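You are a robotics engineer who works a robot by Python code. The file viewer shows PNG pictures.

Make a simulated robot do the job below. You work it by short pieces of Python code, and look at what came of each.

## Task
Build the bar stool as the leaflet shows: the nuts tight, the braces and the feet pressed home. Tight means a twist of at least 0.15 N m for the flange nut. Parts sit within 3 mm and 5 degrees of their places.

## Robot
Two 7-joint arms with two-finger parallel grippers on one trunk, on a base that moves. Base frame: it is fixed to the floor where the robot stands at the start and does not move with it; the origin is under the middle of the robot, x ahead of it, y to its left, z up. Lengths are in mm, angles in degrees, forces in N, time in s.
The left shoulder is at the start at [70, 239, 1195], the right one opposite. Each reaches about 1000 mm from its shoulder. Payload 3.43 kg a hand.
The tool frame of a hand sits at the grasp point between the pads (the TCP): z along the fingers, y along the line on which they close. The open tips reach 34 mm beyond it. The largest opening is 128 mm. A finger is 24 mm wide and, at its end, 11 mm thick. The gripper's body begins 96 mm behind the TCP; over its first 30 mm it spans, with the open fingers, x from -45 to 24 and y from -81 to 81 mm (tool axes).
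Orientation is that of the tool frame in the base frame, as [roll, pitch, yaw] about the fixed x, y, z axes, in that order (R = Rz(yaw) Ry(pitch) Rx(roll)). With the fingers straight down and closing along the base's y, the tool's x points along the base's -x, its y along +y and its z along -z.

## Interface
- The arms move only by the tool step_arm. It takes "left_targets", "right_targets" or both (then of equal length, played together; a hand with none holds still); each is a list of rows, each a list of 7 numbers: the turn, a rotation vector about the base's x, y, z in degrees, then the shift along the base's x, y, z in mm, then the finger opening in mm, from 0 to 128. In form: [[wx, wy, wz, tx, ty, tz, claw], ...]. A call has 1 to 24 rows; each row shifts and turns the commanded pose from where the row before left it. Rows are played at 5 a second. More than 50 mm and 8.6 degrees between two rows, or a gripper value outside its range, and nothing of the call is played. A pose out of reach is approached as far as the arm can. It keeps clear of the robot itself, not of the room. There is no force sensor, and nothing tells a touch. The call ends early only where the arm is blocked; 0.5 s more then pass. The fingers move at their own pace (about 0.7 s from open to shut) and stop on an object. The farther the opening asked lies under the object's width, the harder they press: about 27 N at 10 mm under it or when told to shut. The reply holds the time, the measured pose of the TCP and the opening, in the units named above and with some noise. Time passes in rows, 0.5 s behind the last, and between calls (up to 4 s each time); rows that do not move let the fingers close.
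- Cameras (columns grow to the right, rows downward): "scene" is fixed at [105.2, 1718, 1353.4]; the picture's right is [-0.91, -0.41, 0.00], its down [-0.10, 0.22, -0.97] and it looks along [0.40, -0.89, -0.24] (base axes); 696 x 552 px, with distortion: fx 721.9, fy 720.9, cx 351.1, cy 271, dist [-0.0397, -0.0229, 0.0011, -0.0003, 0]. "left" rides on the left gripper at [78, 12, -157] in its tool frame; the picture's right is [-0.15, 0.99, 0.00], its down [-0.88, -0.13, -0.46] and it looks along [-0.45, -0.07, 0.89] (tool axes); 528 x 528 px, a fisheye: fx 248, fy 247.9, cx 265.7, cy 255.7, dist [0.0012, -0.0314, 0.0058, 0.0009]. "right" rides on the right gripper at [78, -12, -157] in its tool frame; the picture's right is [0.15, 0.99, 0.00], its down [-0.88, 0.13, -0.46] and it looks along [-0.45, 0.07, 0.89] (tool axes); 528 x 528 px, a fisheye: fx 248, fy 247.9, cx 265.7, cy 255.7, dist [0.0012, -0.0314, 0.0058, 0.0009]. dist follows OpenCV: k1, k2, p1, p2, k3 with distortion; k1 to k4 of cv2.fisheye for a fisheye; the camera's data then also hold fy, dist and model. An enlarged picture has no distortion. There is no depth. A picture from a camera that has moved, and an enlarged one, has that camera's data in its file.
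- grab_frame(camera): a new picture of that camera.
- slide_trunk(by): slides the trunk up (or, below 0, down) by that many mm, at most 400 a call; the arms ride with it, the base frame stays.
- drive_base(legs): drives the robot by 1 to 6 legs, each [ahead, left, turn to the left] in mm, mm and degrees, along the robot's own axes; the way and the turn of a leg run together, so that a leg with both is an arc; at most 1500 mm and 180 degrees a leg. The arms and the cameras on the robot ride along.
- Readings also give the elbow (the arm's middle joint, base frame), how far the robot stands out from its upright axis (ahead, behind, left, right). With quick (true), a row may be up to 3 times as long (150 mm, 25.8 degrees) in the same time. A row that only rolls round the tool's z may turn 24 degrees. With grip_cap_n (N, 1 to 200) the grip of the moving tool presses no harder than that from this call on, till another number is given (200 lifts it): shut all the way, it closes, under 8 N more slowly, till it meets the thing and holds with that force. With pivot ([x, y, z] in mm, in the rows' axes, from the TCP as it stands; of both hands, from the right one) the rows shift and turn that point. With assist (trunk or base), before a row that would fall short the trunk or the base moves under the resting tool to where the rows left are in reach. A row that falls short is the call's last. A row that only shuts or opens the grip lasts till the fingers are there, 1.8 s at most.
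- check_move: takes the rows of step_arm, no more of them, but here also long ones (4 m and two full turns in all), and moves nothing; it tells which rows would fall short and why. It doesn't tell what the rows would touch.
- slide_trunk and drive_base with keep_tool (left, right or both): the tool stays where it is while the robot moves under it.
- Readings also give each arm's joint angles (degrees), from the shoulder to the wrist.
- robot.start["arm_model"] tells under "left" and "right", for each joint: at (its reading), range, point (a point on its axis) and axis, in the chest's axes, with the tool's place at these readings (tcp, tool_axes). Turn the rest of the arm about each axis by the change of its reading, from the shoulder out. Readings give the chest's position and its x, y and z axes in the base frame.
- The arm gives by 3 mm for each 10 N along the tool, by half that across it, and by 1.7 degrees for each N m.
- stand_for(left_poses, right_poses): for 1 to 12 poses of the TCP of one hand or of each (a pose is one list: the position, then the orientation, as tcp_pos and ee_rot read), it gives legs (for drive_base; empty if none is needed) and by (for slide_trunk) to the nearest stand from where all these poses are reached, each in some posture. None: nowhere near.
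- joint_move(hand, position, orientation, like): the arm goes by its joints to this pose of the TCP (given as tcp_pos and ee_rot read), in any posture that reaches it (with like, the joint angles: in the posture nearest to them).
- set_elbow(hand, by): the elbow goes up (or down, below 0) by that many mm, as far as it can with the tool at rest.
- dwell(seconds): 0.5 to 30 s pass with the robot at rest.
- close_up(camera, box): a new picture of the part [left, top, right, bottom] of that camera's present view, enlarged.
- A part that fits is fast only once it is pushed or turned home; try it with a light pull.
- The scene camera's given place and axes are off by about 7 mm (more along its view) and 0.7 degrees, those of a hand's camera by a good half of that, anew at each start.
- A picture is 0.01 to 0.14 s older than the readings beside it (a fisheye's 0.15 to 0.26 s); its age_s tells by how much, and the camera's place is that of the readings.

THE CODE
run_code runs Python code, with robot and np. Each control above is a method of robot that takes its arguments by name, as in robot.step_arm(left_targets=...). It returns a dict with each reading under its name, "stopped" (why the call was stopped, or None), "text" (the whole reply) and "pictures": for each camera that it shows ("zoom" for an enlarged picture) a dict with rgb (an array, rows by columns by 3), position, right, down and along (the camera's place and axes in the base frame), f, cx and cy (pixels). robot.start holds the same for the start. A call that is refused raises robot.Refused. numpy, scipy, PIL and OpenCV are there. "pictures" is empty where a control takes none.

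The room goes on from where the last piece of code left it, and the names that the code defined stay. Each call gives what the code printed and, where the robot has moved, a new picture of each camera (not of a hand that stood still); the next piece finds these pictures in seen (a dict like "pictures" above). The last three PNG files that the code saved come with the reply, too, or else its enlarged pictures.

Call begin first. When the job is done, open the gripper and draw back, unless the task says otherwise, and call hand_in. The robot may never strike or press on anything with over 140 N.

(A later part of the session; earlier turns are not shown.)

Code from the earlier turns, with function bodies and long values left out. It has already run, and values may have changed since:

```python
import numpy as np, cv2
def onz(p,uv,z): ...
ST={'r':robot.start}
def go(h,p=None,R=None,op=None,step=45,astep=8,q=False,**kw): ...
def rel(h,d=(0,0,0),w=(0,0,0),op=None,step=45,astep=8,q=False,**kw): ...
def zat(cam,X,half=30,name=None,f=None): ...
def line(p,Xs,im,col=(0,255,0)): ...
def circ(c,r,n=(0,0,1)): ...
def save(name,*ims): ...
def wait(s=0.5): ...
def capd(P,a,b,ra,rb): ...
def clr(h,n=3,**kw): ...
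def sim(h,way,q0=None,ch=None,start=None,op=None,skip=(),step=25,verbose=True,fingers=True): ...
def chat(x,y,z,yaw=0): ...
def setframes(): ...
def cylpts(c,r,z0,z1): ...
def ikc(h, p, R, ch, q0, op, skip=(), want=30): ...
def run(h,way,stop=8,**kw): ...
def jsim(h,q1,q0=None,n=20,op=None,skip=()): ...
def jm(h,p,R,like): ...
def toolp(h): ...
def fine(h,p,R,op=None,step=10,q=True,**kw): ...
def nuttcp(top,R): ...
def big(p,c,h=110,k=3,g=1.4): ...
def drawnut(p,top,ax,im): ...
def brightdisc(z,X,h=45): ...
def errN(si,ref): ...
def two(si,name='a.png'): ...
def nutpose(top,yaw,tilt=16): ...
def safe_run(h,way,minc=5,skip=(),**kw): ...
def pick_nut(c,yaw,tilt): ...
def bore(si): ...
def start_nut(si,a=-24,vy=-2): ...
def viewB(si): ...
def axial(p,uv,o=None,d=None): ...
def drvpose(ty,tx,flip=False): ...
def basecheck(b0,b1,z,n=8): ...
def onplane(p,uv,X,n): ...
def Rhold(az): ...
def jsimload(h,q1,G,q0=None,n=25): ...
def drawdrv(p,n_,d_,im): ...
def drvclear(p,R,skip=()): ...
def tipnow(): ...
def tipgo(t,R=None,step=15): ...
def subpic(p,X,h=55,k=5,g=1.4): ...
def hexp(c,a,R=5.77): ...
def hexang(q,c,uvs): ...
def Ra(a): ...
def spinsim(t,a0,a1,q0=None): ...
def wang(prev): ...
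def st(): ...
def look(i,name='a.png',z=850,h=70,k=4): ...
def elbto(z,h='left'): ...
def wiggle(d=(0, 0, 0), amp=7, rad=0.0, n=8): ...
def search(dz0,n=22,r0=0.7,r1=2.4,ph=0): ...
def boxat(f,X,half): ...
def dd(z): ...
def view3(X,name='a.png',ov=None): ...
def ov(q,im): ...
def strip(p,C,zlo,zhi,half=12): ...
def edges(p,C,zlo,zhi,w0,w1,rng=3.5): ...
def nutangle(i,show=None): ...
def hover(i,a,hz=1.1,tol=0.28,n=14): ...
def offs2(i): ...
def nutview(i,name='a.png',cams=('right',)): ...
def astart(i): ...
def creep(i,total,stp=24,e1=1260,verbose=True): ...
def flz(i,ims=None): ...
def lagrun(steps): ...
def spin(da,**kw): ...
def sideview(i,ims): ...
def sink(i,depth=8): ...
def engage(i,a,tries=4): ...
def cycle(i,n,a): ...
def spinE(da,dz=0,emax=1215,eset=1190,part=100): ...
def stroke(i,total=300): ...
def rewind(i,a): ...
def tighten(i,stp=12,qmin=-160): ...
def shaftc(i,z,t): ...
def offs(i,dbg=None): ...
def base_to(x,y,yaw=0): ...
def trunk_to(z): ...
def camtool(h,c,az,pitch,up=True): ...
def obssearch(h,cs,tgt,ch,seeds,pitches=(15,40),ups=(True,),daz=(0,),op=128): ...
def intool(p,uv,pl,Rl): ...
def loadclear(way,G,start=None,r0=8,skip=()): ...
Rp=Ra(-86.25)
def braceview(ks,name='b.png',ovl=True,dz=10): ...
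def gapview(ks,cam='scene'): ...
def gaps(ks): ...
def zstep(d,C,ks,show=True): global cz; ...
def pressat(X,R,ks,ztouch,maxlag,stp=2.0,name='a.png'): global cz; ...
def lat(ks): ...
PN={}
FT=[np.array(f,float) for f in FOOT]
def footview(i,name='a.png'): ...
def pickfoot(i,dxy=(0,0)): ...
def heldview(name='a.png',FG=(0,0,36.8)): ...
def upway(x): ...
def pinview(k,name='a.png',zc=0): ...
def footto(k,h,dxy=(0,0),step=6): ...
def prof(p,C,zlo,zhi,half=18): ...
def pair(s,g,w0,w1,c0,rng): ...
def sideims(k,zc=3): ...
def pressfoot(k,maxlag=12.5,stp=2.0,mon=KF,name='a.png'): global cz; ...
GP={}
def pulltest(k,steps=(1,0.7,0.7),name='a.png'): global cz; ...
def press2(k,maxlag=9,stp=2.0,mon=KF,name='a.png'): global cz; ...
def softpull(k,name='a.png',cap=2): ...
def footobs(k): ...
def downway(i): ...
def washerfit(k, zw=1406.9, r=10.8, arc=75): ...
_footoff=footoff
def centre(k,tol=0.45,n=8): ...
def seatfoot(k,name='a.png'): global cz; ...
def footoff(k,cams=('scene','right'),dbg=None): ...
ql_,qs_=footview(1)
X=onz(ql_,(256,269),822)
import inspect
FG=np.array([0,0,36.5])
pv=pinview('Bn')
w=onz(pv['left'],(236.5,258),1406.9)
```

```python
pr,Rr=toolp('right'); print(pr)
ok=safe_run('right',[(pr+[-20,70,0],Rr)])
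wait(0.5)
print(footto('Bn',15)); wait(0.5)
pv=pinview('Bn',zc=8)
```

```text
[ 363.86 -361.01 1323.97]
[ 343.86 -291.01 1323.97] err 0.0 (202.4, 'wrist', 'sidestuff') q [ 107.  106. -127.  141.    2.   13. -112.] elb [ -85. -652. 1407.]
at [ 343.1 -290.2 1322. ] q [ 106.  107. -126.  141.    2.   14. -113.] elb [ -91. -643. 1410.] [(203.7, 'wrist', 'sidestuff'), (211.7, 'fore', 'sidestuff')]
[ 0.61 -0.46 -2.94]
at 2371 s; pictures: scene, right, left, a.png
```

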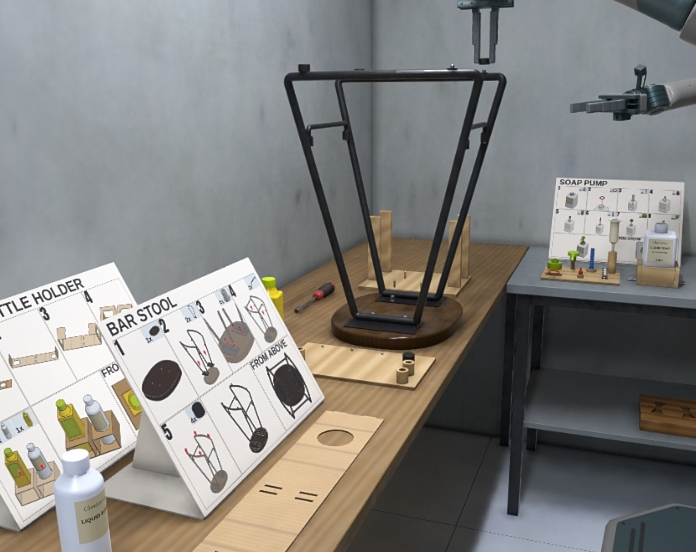

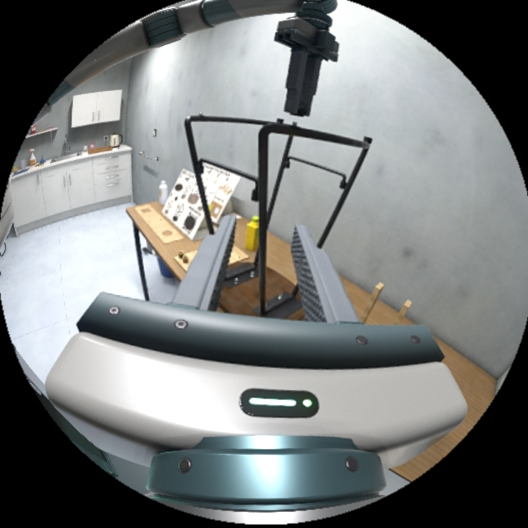

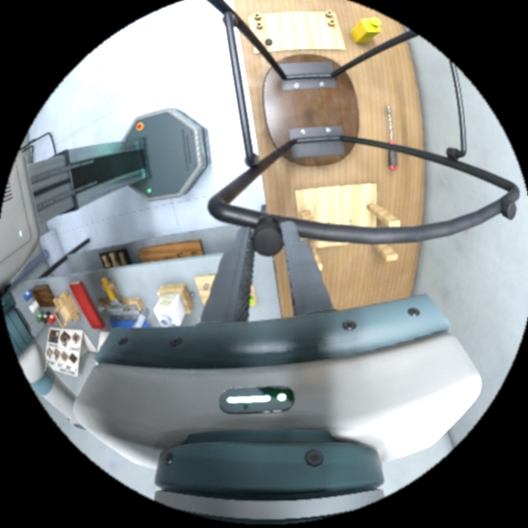

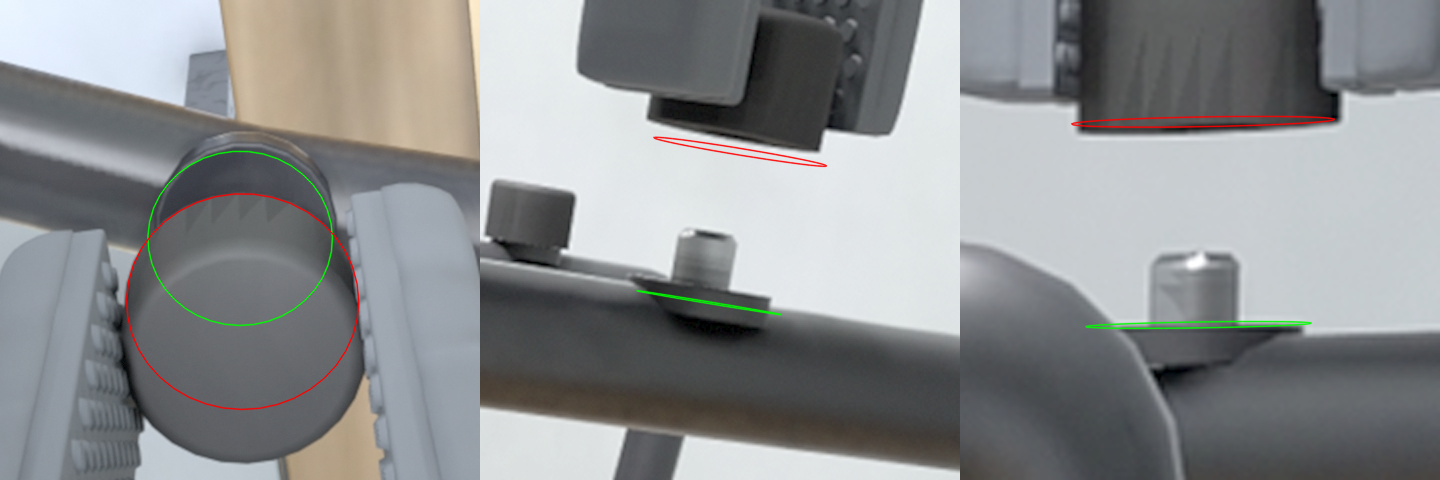

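```python
p_,R_=toolp('left'); h=(p_+R_@FG-PN['Bn']); print(h)
rel('left',(-1.0,0,3.0-h[2]),step=4,q=True); wait(0.5)
p_,R_=toolp('left'); print(p_+R_@FG-PN['Bn'])
dbg=[]; print(footoff('Bn',dbg=dbg)); save('a.png',np.vstack(dbg)); save('b.png',sideims('Bn',7))
```

```text
[ 0.32 -0.39 12.01]
[-2.52  0.34  4.65]
(array([-2.  , -1.67]), array([-0.5 ,  1.85, 25.5 ,  2.1 , -1.75, -1.95, 25.7 ,  4.8 ]))
at 2373 s; pictures: scene, left, a.png, b.png
```

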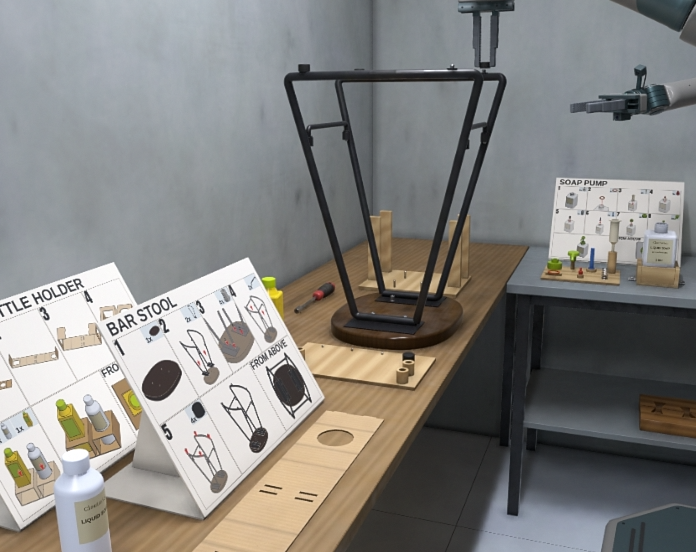

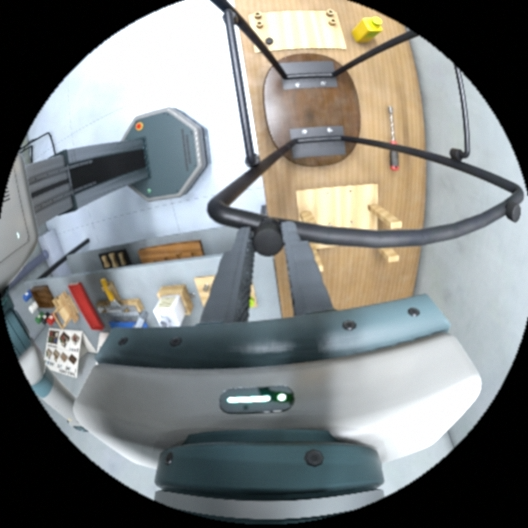

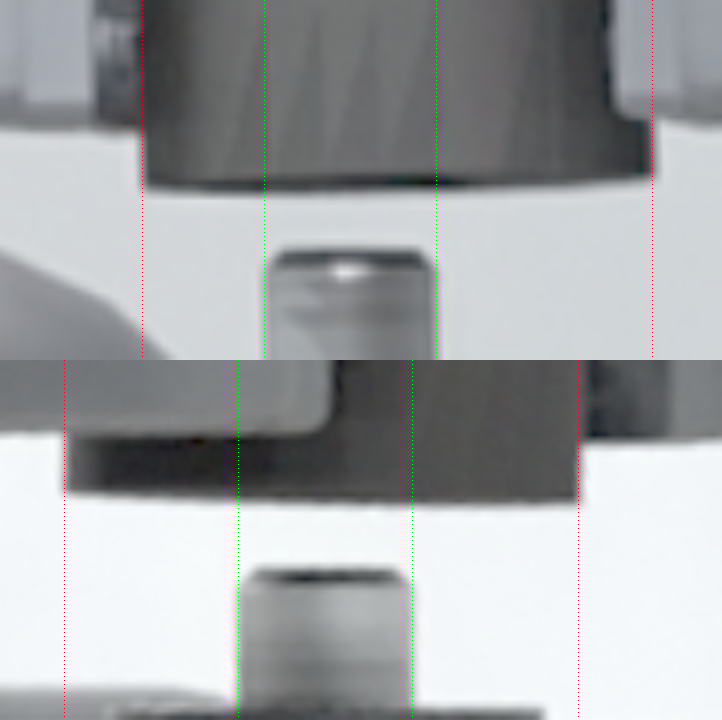

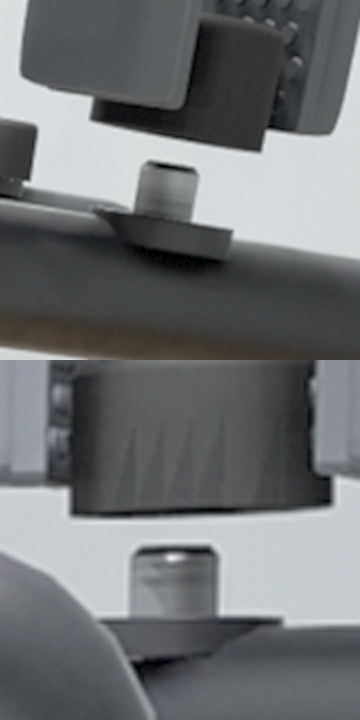

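```python
ok=centre('Bn'); print(ok)
if ok: seatfoot('Bn')
```

```text
[-2.   -1.67] [-0.5   1.85 25.5   2.1  -1.75 -1.95 25.7   4.8 ]
   [-0.13  0.09] [-0.5  -0.4  25.4   1.5  -1.65 -1.8  25.6   3.9 ]
True
[-0.11  1.33 -0.04] lag 1.3
[ 0.37  1.08 -5.24] lag -0.8
[ 0.22  2.43 -5.36] lag 2.2
at 2378 s; pictures: scene, left, a.png
```

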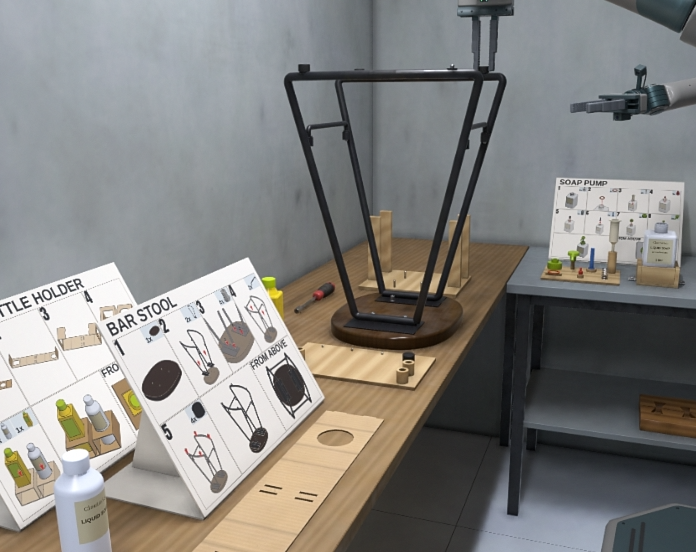

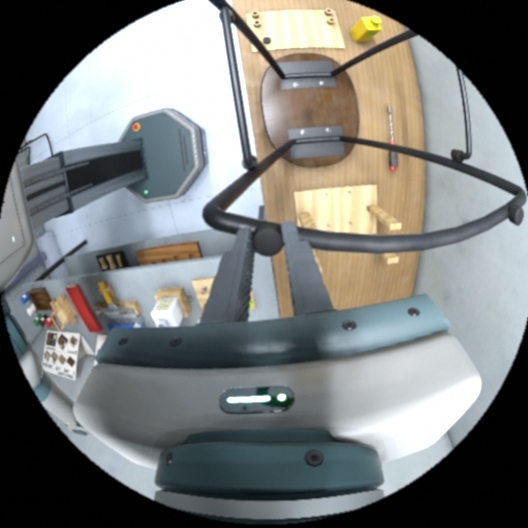

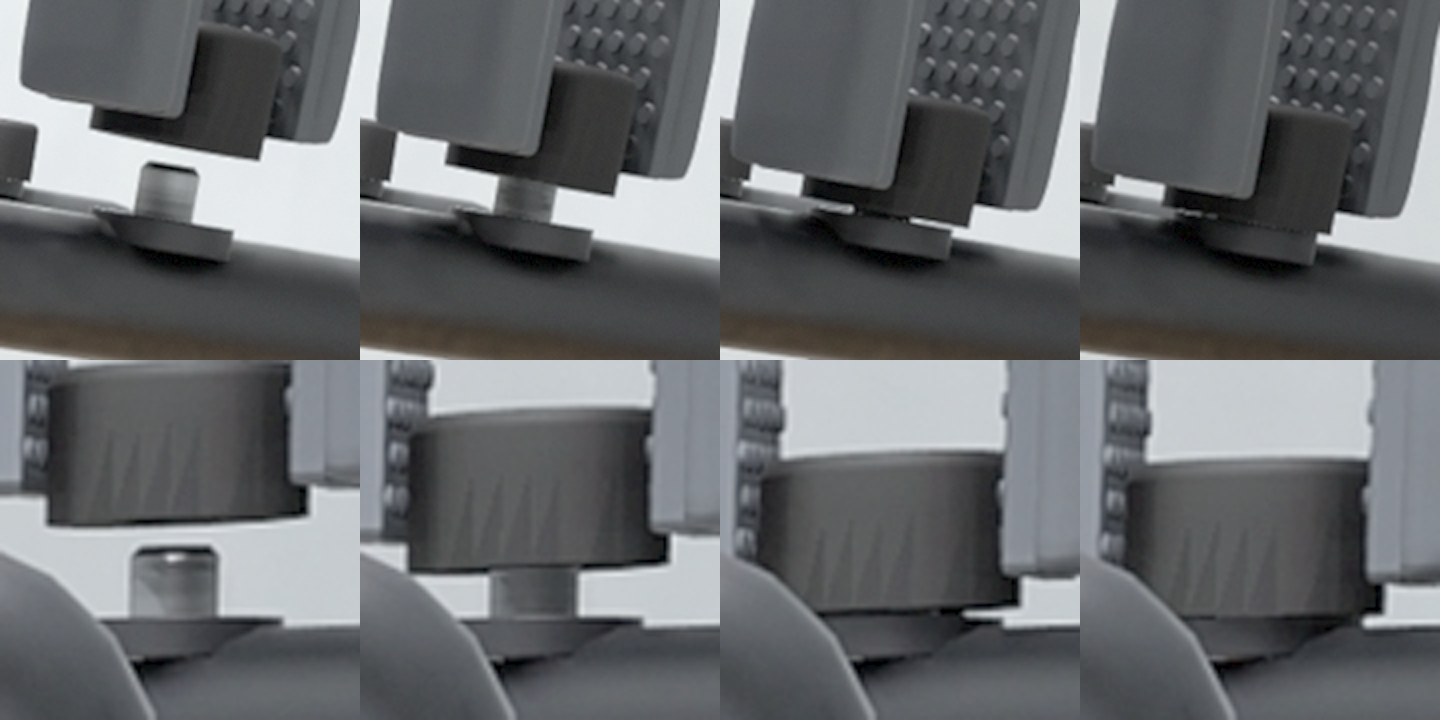

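```python
rel('left',(0,0,1.8),q=True); wait(0.5); p_,R_=toolp('left'); print(p_+R_@FG-PN['Bn'])
GP['Bn']=pressfoot('Bn',maxlag=11); print(GP)
```

```text
[ 0.22  2.44 -5.36]
[-1.01  1.45  0.82] lag -1.0 [0. 0. 0. 0.]
[-1.51  0.77 -0.81] lag -0.6 [ 0.   -0.05  0.   -0.01]
[-1.55  0.75 -0.9 ] lag 1.3 [ 0.   -0.05  0.    0.  ]
[-1.89  1.16 -1.07] lag 3.2 [ 0.05 -0.05  0.01  0.01]
[-2.02  1.16 -1.1 ] lag 5.1 [ 0.05 -0.05  0.01  0.02]
[-2.25  0.97 -1.05] lag 7.2 [ 0.05 -0.05  0.02  0.02]
[-1.96  1.48 -1.61] lag 8.6 [ 0.05 -0.05  0.03  0.04]
[-2.47  1.29 -1.35] lag 10.9 [0.05 0.   0.04 0.05]
[-1.78  0.98 -1.16] lag 13.1 [ 0.05 -0.05  0.03  0.05]
after [ 0.   -0.05  0.    0.02]
{'Af': array([ 873.87,  293.64, 1444.23]), 'Bf': array([ 896.41,  -55.4 , 1445.6 ]), 'Bn': array([ 573.47,  -74.39, 1445.44])}
at 2396 s; pictures: scene, left, a.png
```

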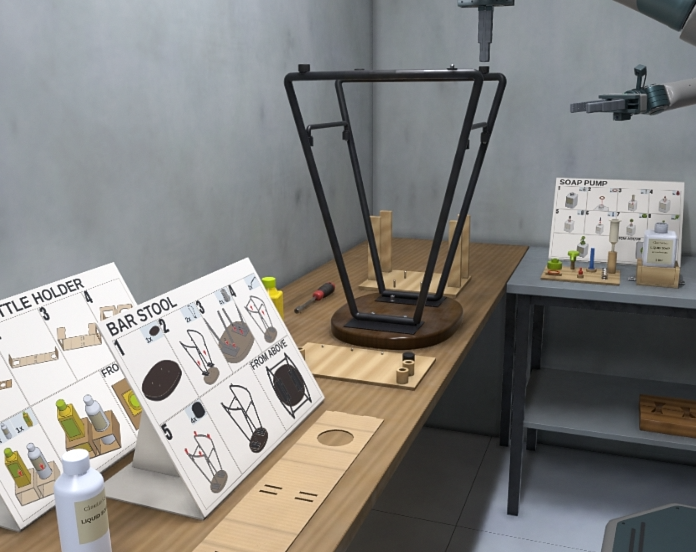

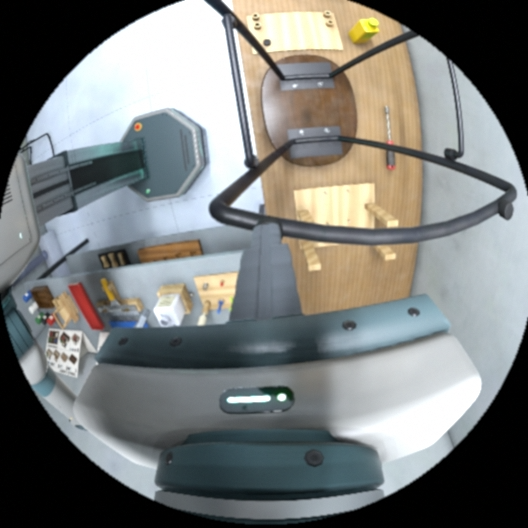

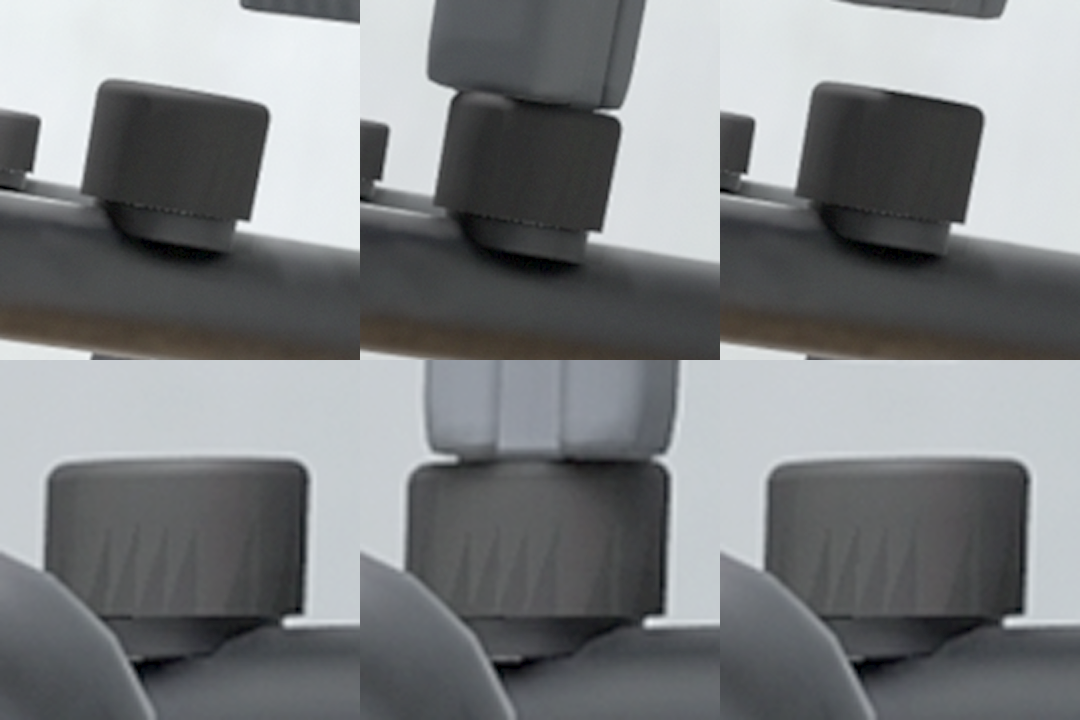

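```python
GP['Bn']=np.array([573.3,-75.4,1445.2])
softpull('Bn','b.png')
```

```text
op 25.9 25.9 [-0.89 -0.6   1.82]
at 2407 s; pictures: scene, left, b.png
```

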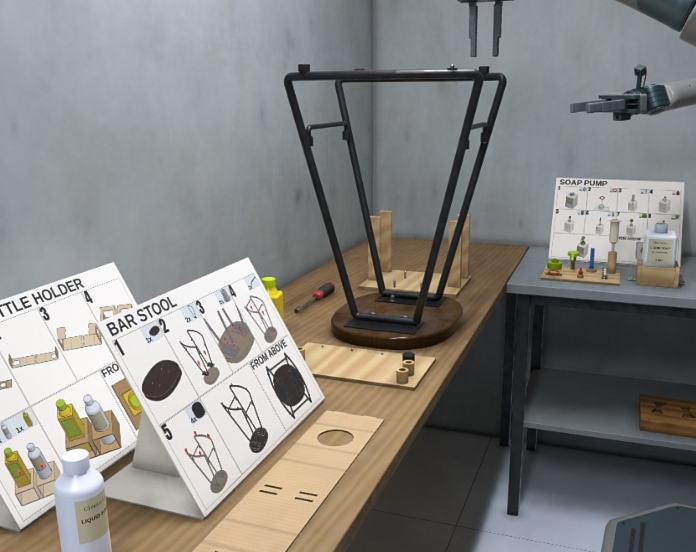

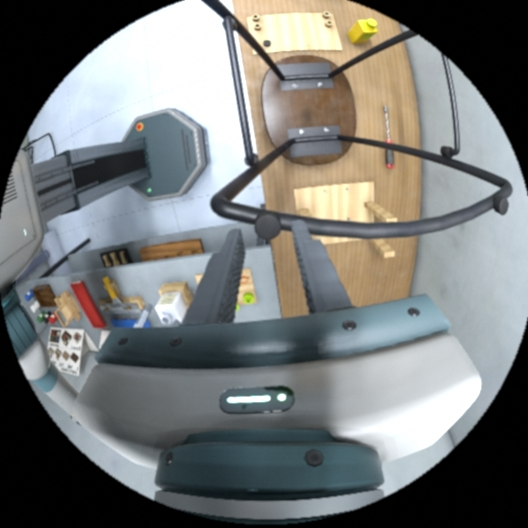

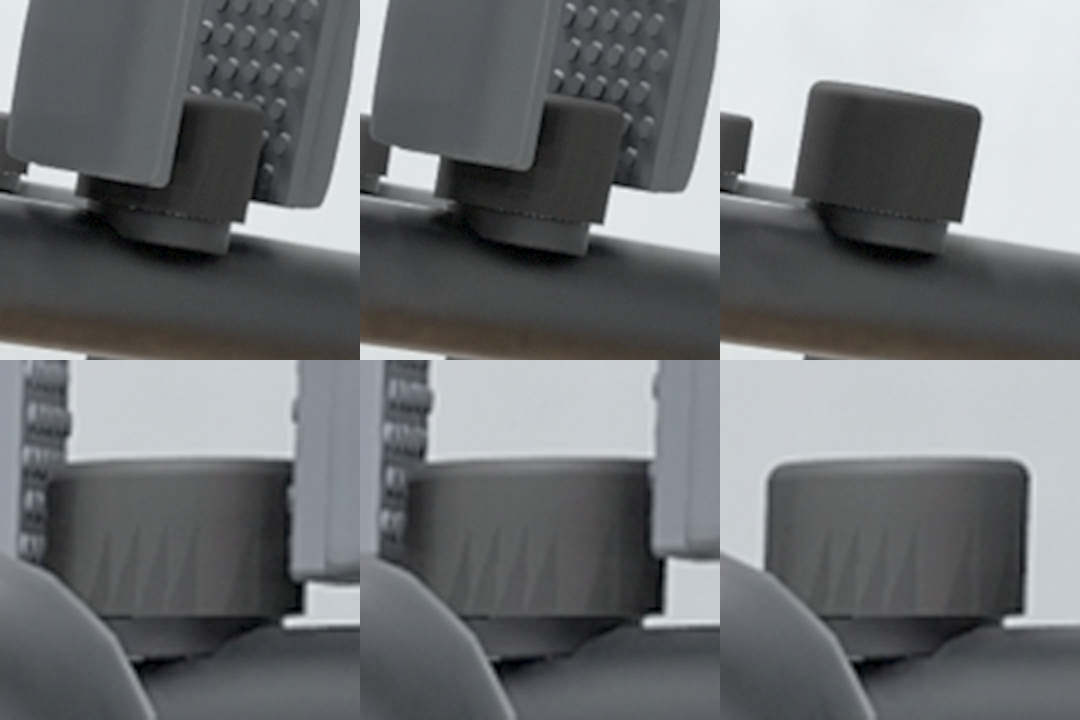

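```python
footobs('Bn')
p_=toolp('left')[0]
ok=safe_run('left',[([p_[0],p_[1],1515],Rp),([500,100,1515],Rp),([427,293,1511],Rp)])
pr,Rr=toolp('right'); ok2=safe_run('right',[(pr+[20,-70,1.5],Rr)])
```

```text
[ 572.31  -76.53 1515.  ] err 0.0 (54.7, 'tip1', 'FBn') q [ 119.   -5.  -95.   49.  117. -103.  -30.] elb [ 368.  177. 1660.]
[ 500.  100. 1515.] err 0.0 (54.2, 'tip1', 'FBn') q [ 123.   23.  -93.   87.  120. -101.  -21.] elb [ 339.  387. 1673.]
[ 427.  293. 1511.] err 0.0 (73.1, 'tip1', 'Atube') q [ 126.   50.  -93.  105.  120. -107.  -27.] elb [ 241.  552. 1634.]
at [ 571.9  -76.1 1514.2] q [ 120.   -5.  -95.   51.  118. -102.  -29.] elb [ 367.  190. 1662.] [(53.7, 'tip1', 'FBn'), (54.8, 'tip-1', 'FBn')]
at [ 502.   100.7 1513.6] q [124.  23. -95.  88. 121. -99. -20.] elb [ 334.  394. 1678.] [(145.2, 'tip1', 'Atube'), (147.7, 'tip-1', 'Atube')]
at [ 425.9  293.1 1512.7] q [ 127.   50.  -93.  106.  121. -107.  -26.] elb [ 241.  557. 1635.] [(90.1, 'tip1', 'Atube'), (108.1, 'fin1', 'Atube')]
[ 363.67 -361.09 1323.69] err 0.0 (200.7, 'bump', 'sidestuff') q [ 101.  108. -119.  129.   -1.   27. -107.] elb [ -98. -648. 1418.]
at [ 365.9 -359.4 1322.9] q [ 100.  108. -118.  129.   -0.   28. -108.] elb [-100. -644. 1421.] [(200.2, 'wrist', 'sidestuff'), (200.5, 'bump', 'sidestuff')]
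at 2413 s; pictures: scene, right, left
```

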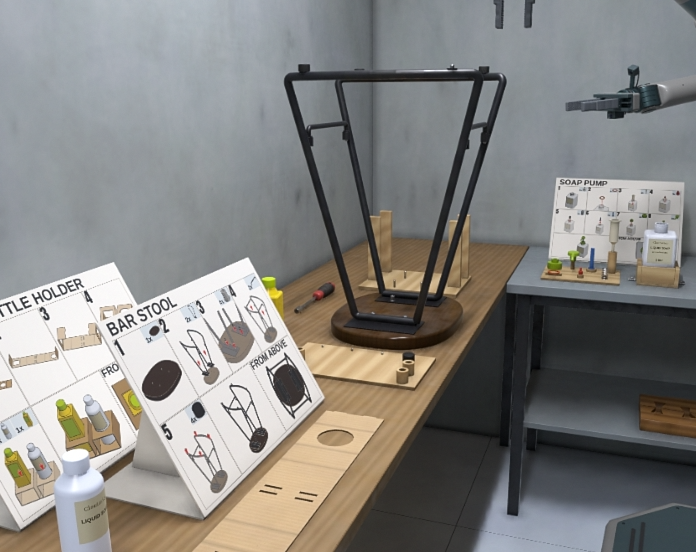

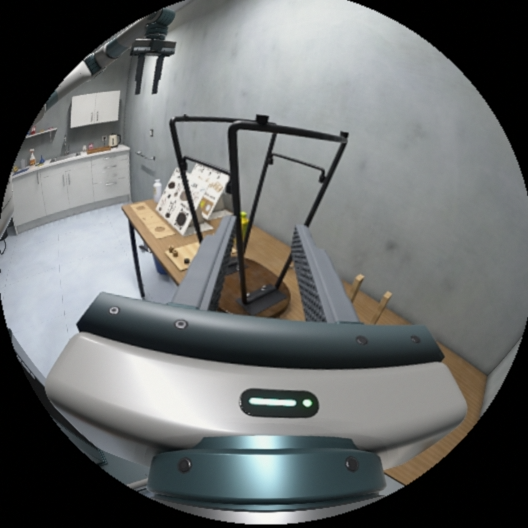

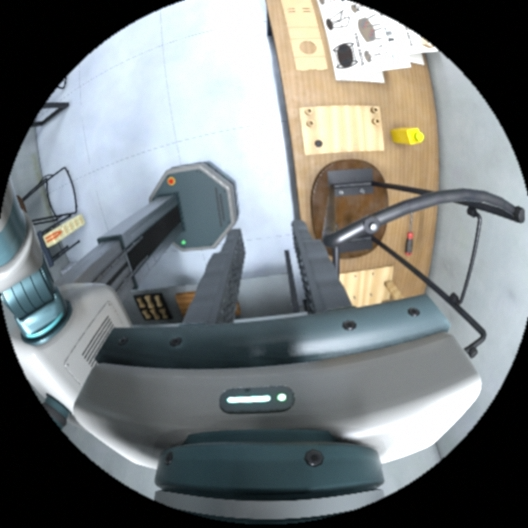

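```python
cz_=ST['r']['chest position'][2]
basecheck((-70,10),(-70,172),cz_,4); basecheck((-70,172),(245,172),cz_,6)
```

```text
[-70.  10.] [(91.7, 'tip1', 'Atube'), (202.5, 'bump', 'sidestuff')]
[-70.  64.] [(121.1, 'tip1', 'Atube'), (204.9, 'wrist', 'sidestuff')]
[-70. 118.] [(160.5, 'tip1', 'Atube'), (216.5, 'wrist', 'sidestuff')]
[-70. 172.] [(202.8, 'tip1', 'Apin'), (178.4, 'tip1', 'Btube')]
[-70. 172.] [(202.8, 'tip1', 'Apin'), (178.4, 'tip1', 'Btube')]
[ -7. 172.] [(181.7, 'tip1', 'Atube'), (139.6, 'tip-1', 'Btube')]
[ 56. 172.] [(164.3, 'tip1', 'Atube'), (103.9, 'tip-1', 'Btube')]
[119. 172.] [(152.5, 'tip1', 'Atube'), (94.0, 'tip-1', 'Btube')]
[182. 172.] [(146.5, 'tip1', 'Atube'), (82.6, 'tip-1', 'Btube')]
[245. 172.] [(143.1, 'tip-1', 'Atube'), (76.8, 'tip-1', 'Btube')]
at 2413 s; pictures: none, as the robot has not moved
```

```python
base_to(-70,172); base_to(245,172)
print(toolp('left')[0], toolp('right')[0])
q,w=sim('left',downway(0),skip=('foot0',),op=40)
```

```text
base [-68.7, 178.7, 0.3] [-68.9, 168.1, 1455.9]
base [247.2, 167.4, 0.4] [247.6, 167.2, 1454.6]
[ 742.25  449.15 1514.17] [ 683.11 -204.75 1325.  ]
[ 790.  440. 1500.] err 0.0 (124.8, 'tip-1', 'Atube') q [ 123.   45.  -95.   98.  117. -105.  -31.] elb [ 583.  687. 1634.]
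[ 750.  490. 1420.] err 0.0 (127.2, 'tip-1', 'Atube') q [ 120.   57.  -97.  112.  112. -100.  -30.] elb [ 541.  746. 1583.]
[ 730.  490. 1200.] err 0.0 (123.7, 'bump', 'Atube') q [ 100.   61. -107.  124.   90.  -81.  -25.] elb [ 543.  766. 1490.]
[ 605.95  373.02 1020.  ] err 0.0 (75.6, 'wrist', 'Atube') q [  76.   46. -115.  136.   57.  -74.   11.] elb [ 618.  693. 1364.]
[605.95 358.02 920.  ] err 0.0 (71.8, 'tip-1', 'holders') q [  66.   41. -118.  124.   47.  -68.   11.] elb [ 619.  663. 1301.]
at 2418 s; pictures: scene, right, left
```

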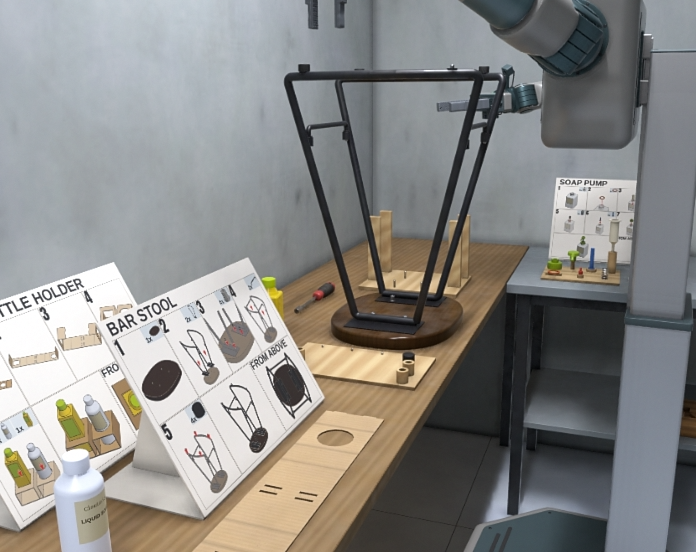

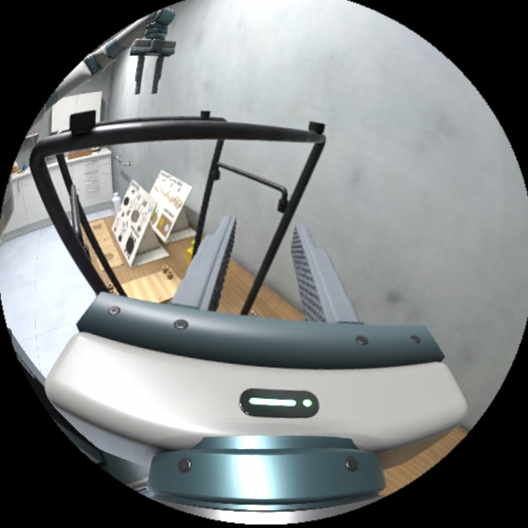

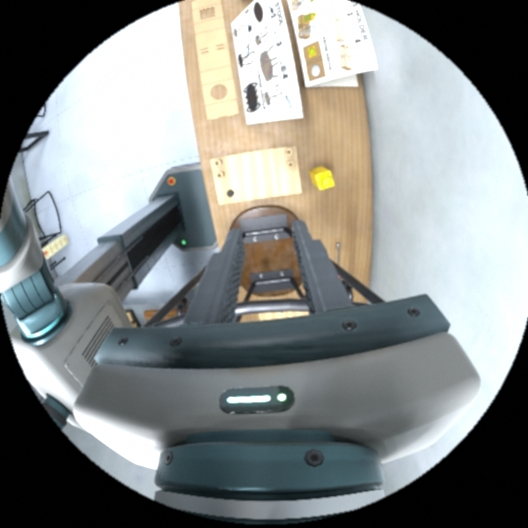

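```python
ok=safe_run('left',downway(0),skip=('foot0',),op=40); wait(0.5)
ql_,qs_=footview(0)
```

```text
[ 790.  440. 1500.] err 0.0 (124.8, 'tip-1', 'Atube') q [ 123.   45.  -95.   98.  117. -105.  -31.] elb [ 583.  687. 1634.]
[ 750.  490. 1420.] err 0.0 (127.2, 'tip-1', 'Atube') q [ 120.   57.  -97.  112.  112. -100.  -30.] elb [ 541.  746. 1583.]
[ 730.  490. 1200.] err 0.0 (123.7, 'bump', 'Atube') q [ 100.   61. -107.  124.   90.  -81.  -25.] elb [ 543.  766. 1490.]
[ 605.95  373.02 1020.  ] err 0.0 (75.6, 'wrist', 'Atube') q [  76.   46. -115.  136.   57.  -74.   11.] elb [ 618.  693. 1364.]
[605.95 358.02 920.  ] err 0.0 (71.8, 'tip-1', 'holders') q [  66.   41. -118.  124.   47.  -68.   11.] elb [ 619.  663. 1301.]
at [ 791.2  439.8 1499.9] q [ 126.   45.  -98.   99.  118. -104.  -31.] elb [ 580.  687. 1645.] [(124.6, 'tip-1', 'Atube'), (131.3, 'tip1', 'Atube')]
at [ 750.2  492.7 1418.9] q [ 123.   57. -100.  113.  113.  -99.  -31.] elb [ 535.  749. 1591.] [(158.4, 'fin-1', 'Atube'), (159.1, 'tip-1', 'Atube')]
at [ 729.4  488.9 1200.9] q [ 105.   61. -112.  125.   91.  -78.  -24.] elb [ 546.  767. 1502.] [(124.0, 'wrist', 'Atube'), (131.3, 'neck', 'Atube')]
at [ 605.2  371.2 1018.6] q [  79.   44. -119.  137.   56.  -72.   14.] elb [ 632.  685. 1378.] [(86.5, 'bump', 'Atube'), (92.3, 'wrist', 'Atube')]
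at [608.8 358.3 921. ] q [  68.   40. -121.  125.   47.  -67.   13.] elb [ 632.  662. 1310.] [(66.2, 'tip-1', 'foot0'), (66.7, 'tip1', 'foot0')]
at 2426 s; pictures: scene, left, a.png
```

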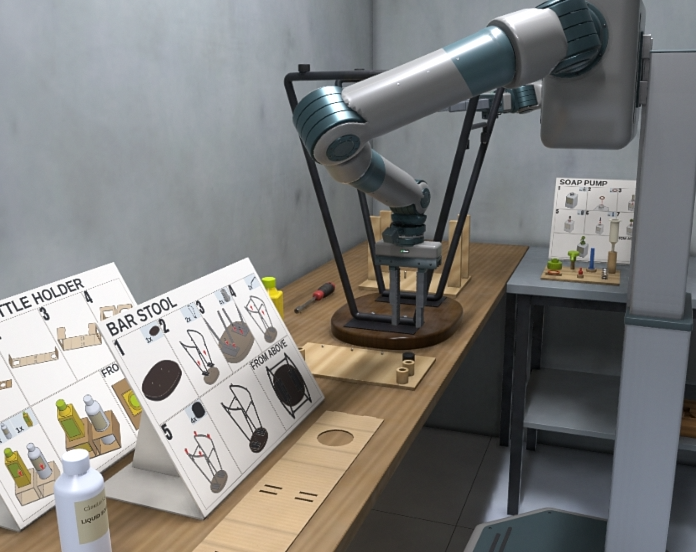

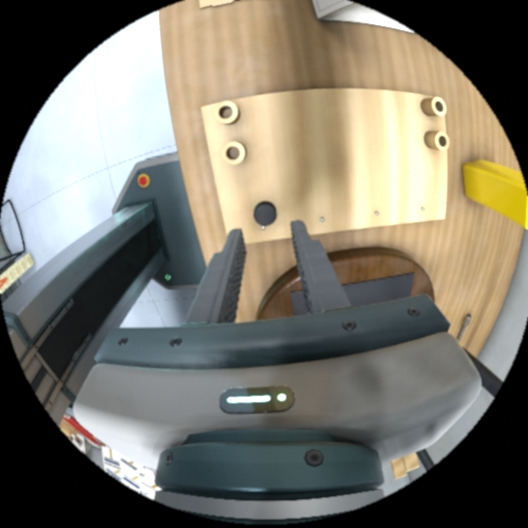

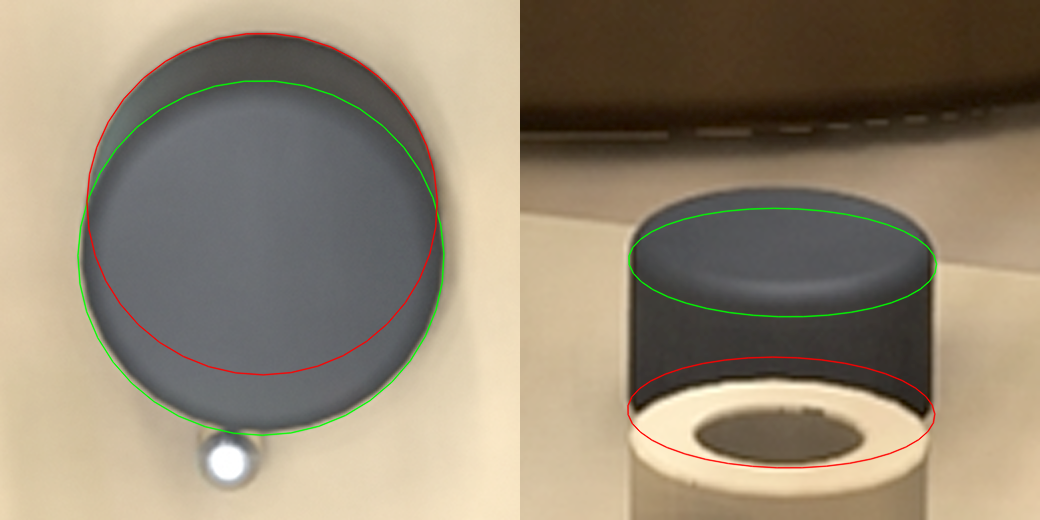

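```python
w=onz(ql_,(262,255),822); print(w,FT[0]); FT[0]=w
pickfoot(0)
pl,Rl=toolp('left'); X=pl+Rl@FG; ims=[]
for cam,half,h,kk in (('left',33,240,1),('scene',44,60,4)):
    z=zat(cam,X,half); q=subpic(z,X+[0,0,5],h,kk,g=1.6); im=q['rgb'].copy(); line(q,circ(X,12.8),im,(255,0,0)); ims.append(im)
save('a.png',*ims)
```

```text
[606.13 358.77 822.  ] [605.95 358.02 819.87]
grasp err [-0.47  0.59  0.27]
op 24.9
at 2434 s; pictures: scene, left, a.png
```

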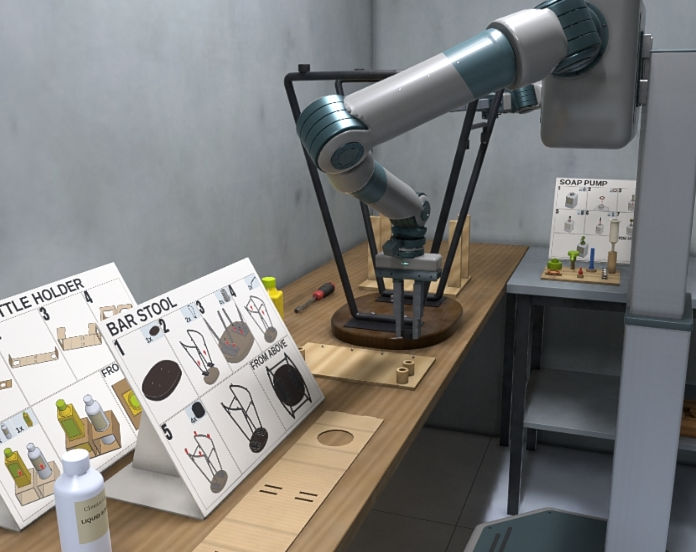

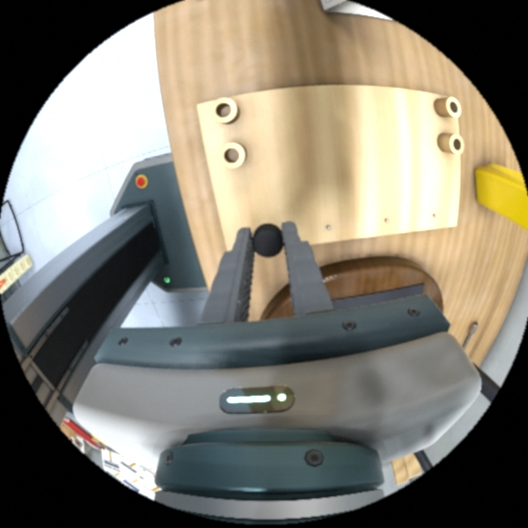

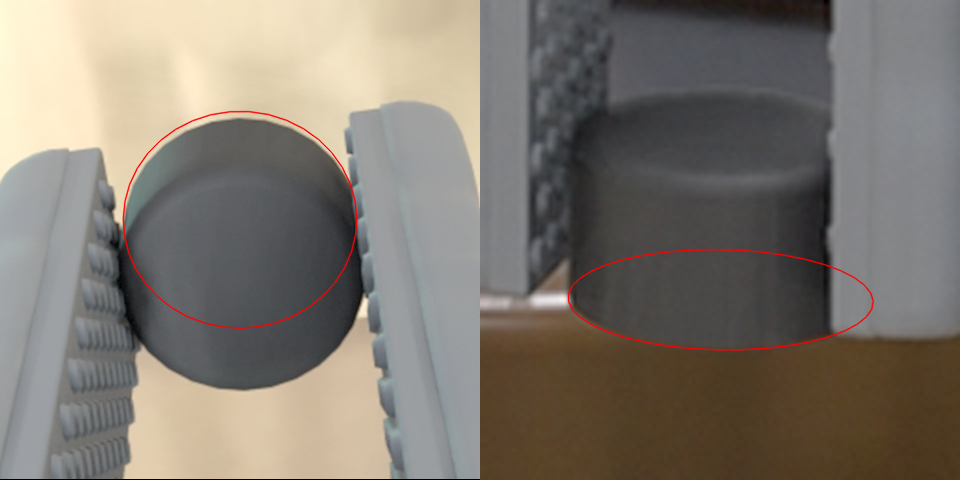

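```python
FG=np.array([-0.7,0,36.4])
ok=safe_run('left',[([615,375,950],Rp),([650,430,1000],Rp),([690,490,1200],Rp),([720,490,1420],Rp),([740,450,1510],Rp)])
print(ST['r']['left_opening'])
cz_=ST['r']['chest position'][2]
basecheck((245,170),(-70,172),cz_,6); basecheck((-70,172),(-70,350),cz_,4)
```

```text
[615. 375. 950.] err 0.0 (69.9, 'tip-1', 'holders') q [  72.   43. -121.  127.   50.  -67.   10.] elb [ 624.  677. 1338.]
[ 650.  430. 1000.] err 0.0 (104.4, 'tip-1', 'holders') q [  80.   52. -121.  128.   59.  -65.   -2.] elb [ 594.  724. 1394.]
[ 690.  490. 1200.] err 0.0 (105.1, 'wrist', 'Atube') q [ 105.   64. -112.  131.   89.  -79.  -21.] elb [ 523.  777. 1502.]
[ 720.  490. 1420.] err 0.0 (126.0, 'bump', 'Atube') q [ 124.   59. -101.  117.  114.  -98.  -28.] elb [ 520.  755. 1594.]
[ 740.  450. 1510.] err 0.0 (138.2, 'tip-1', 'Atube') q [ 130.   50.  -98.  106.  121. -104.  -28.] elb [ 548.  710. 1648.]
at [613.3 374.5 949.8] q [  71.   43. -121.  128.   49.  -68.   12.] elb [ 623.  678. 1333.] [(90.6, 'tip-1', 'holders'), (92.5, 'tip1', 'holders')]
at [649.3 430.5 998.4] q [  81.   51. -122.  129.   58.  -65.   -0.] elb [ 600.  726. 1398.] [(139.0, 'tip-1', 'holders'), (142.7, 'tip1', 'holders')]
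at [ 691.2  487.4 1204.9] q [ 108.   64. -114.  132.   91.  -79.  -20.] elb [ 525.  779. 1504.] [(124.1, 'wrist', 'Atube'), (130.7, 'neck', 'Atube')]
at [ 717.4  491.5 1414.2] q [ 126.   59. -102.  118.  115.  -98.  -27.] elb [ 521.  761. 1589.] [(158.6, 'fin-1', 'Atube'), (159.0, 'fin1', 'Atube')]
at [ 742.   450.1 1513.1] q [ 132.   49.  -99.  106.  122. -104.  -28.] elb [ 546.  713. 1652.] [(141.0, 'tip-1', 'Atube'), (141.7, 'tip1', 'Atube')]
24.9
[245. 170.] [(141.9, 'tip-1', 'Atube'), (79.2, 'tip-1', 'Btube')]
[182. 170.] [(145.6, 'tip1', 'Atube'), (84.9, 'tip-1', 'Btube')]
[119. 171.] [(153.9, 'tip1', 'Atube'), (95.6, 'tip-1', 'Btube')]
[ 56. 171.] [(168.0, 'tip1', 'Atube'), (105.5, 'tip-1', 'Btube')]
[ -7. 172.] [(186.0, 'tip1', 'Apin'), (140.9, 'tip-1', 'Btube')]
[-70. 172.] [(212.1, 'tip1', 'Atube'), (179.4, 'tip1', 'Btube')]
[-70. 172.] [(212.1, 'tip1', 'Atube'), (179.4, 'tip1', 'Btube')]
[-70. 231.] [(261.9, 'tip1', 'Apin'), (139.2, 'tip1', 'Btube')]
[-70. 291.] [(314.5, 'tip1', 'Apin'), (114.9, 'tip1', 'Btube')]
[-70. 350.] [(367.7, 'tip1', 'Atube'), (116.3, 'tip1', 'Btube')]
at 2441 s; pictures: scene, left
```

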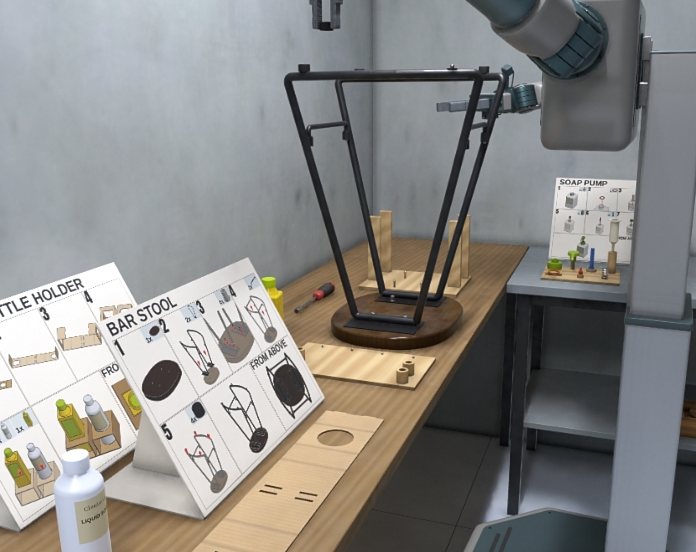

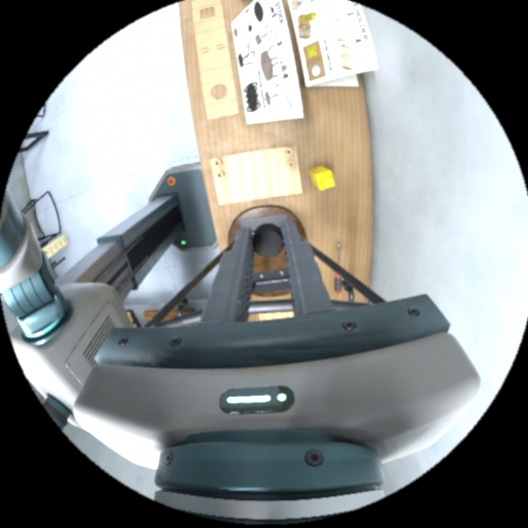

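```python
base_to(-85,172); base_to(-85,345)
print(toolp('left')[0], toolp('right')[0])
ok=safe_run('left',[([490,440,1515],Rp),(PN['An']+[-1,-6,92],Rp)])
wait(0.5)
pv=pinview('An')
```

```text
base [-80.6, 174.1, 0.1] [-79.8, 171.6, 1451.4]
base [-87.0, 345.5, 0.1] [-83.3, 345.7, 1451.8]
[ 410.25  626.75 1512.53] [ 349.76  -27.1  1325.28]
[ 490.  440. 1515.] err 0.0 (174.2, 'tip1', 'Apin') q [126.  23. -99.  86. 123. -98. -23.] elb [ 314.  722. 1688.]
[ 550.72  263.51 1506.3 ] err 0.0 (53.3, 'tip-1', 'Apin') q [ 121.   -4.  -99.   54.  122. -100.  -29.] elb [ 349.  525. 1668.]
at [ 490.5  435.9 1518.2] q [126.  23. -98.  87. 123. -98. -22.] elb [ 315.  724. 1689.] [(171.6, 'tip1', 'Apin'), (174.1, 'tip1', 'Atube')]
at [ 550.3  267.1 1504.5] q [ 122.   -2.  -99.   56.  122. -100.  -28.] elb [ 349.  537. 1671.] [(51.5, 'tip-1', 'Apin'), (51.5, 'tip1', 'Apin')]
at 2449 s; pictures: scene, right, left, a.png
```

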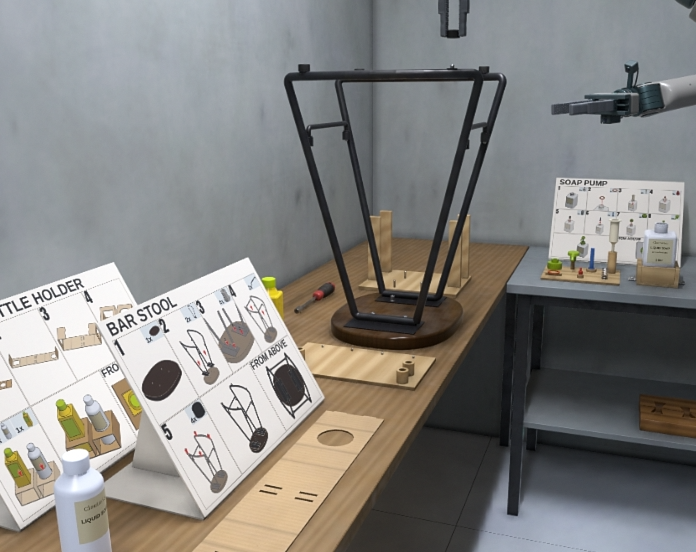

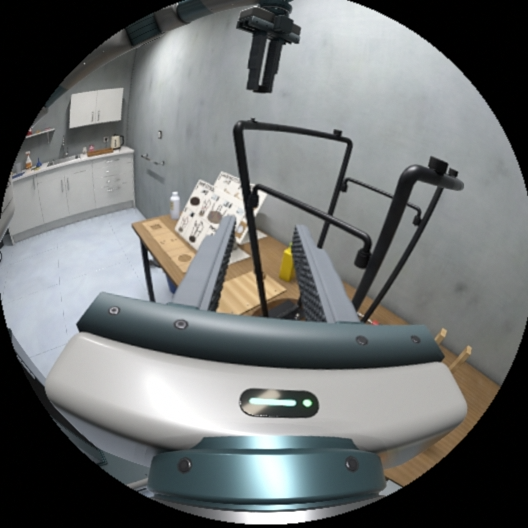

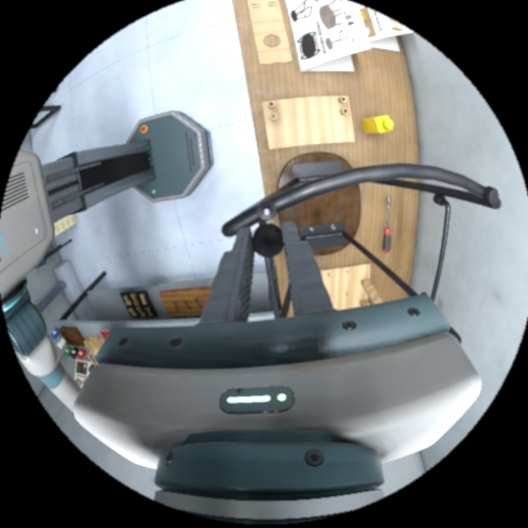

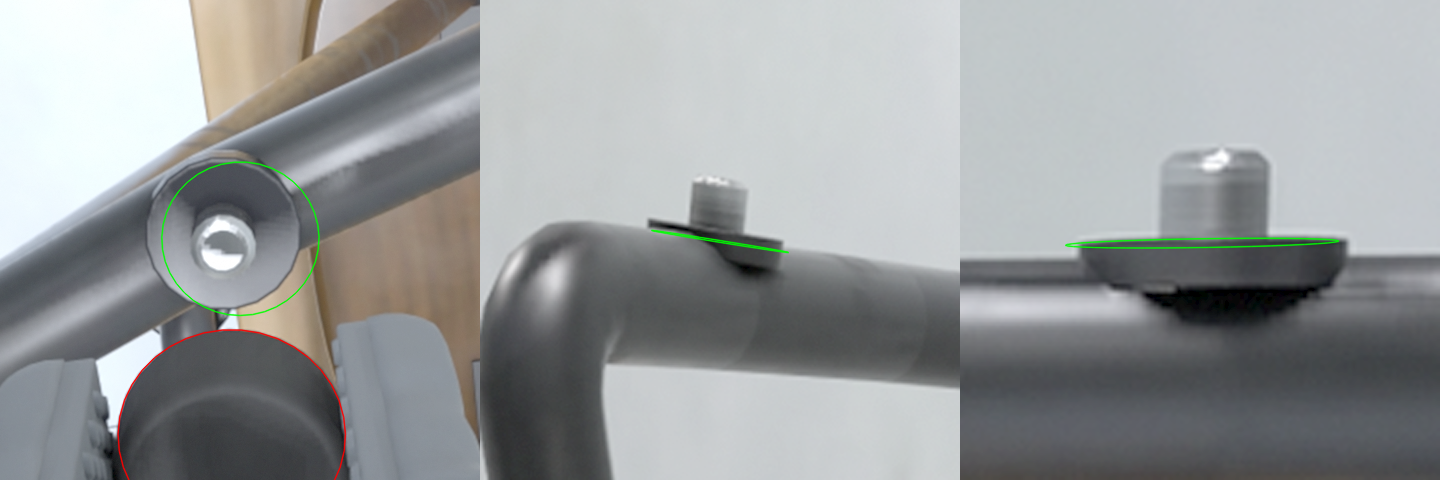

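```python
w=onz(pv['left'],(224,233),1406.9); print(w-PN['An']); PN['An'][:2]=w[:2]
print(footto('An',15)); wait(0.5)
p_,R_=toolp('left'); h=(p_+R_@FG-PN['An']); print(h)
rel('left',(-h[0],-h[1],3.2-h[2]),step=4,q=True); wait(0.5)
p_,R_=toolp('left'); print(p_+R_@FG-PN['An'])
dbg=[]; print(footoff('An',dbg=dbg)); save('a.png',np.vstack(dbg)); save('b.png',sideims('An',7))
```

```text
[-2.14  1.13 -7.4 ]
[1.63 0.91 1.35]
[ 1.48  0.83 16.35]
[-0.66  1.25  3.05]
(array([-1.66, -0.73]), array([-0.85,  0.95, 25.5 ,  1.2 , -1.05, -1.95, 25.5 ,  3.9 ]))
at 2455 s; pictures: scene, left, a.png, b.png
```

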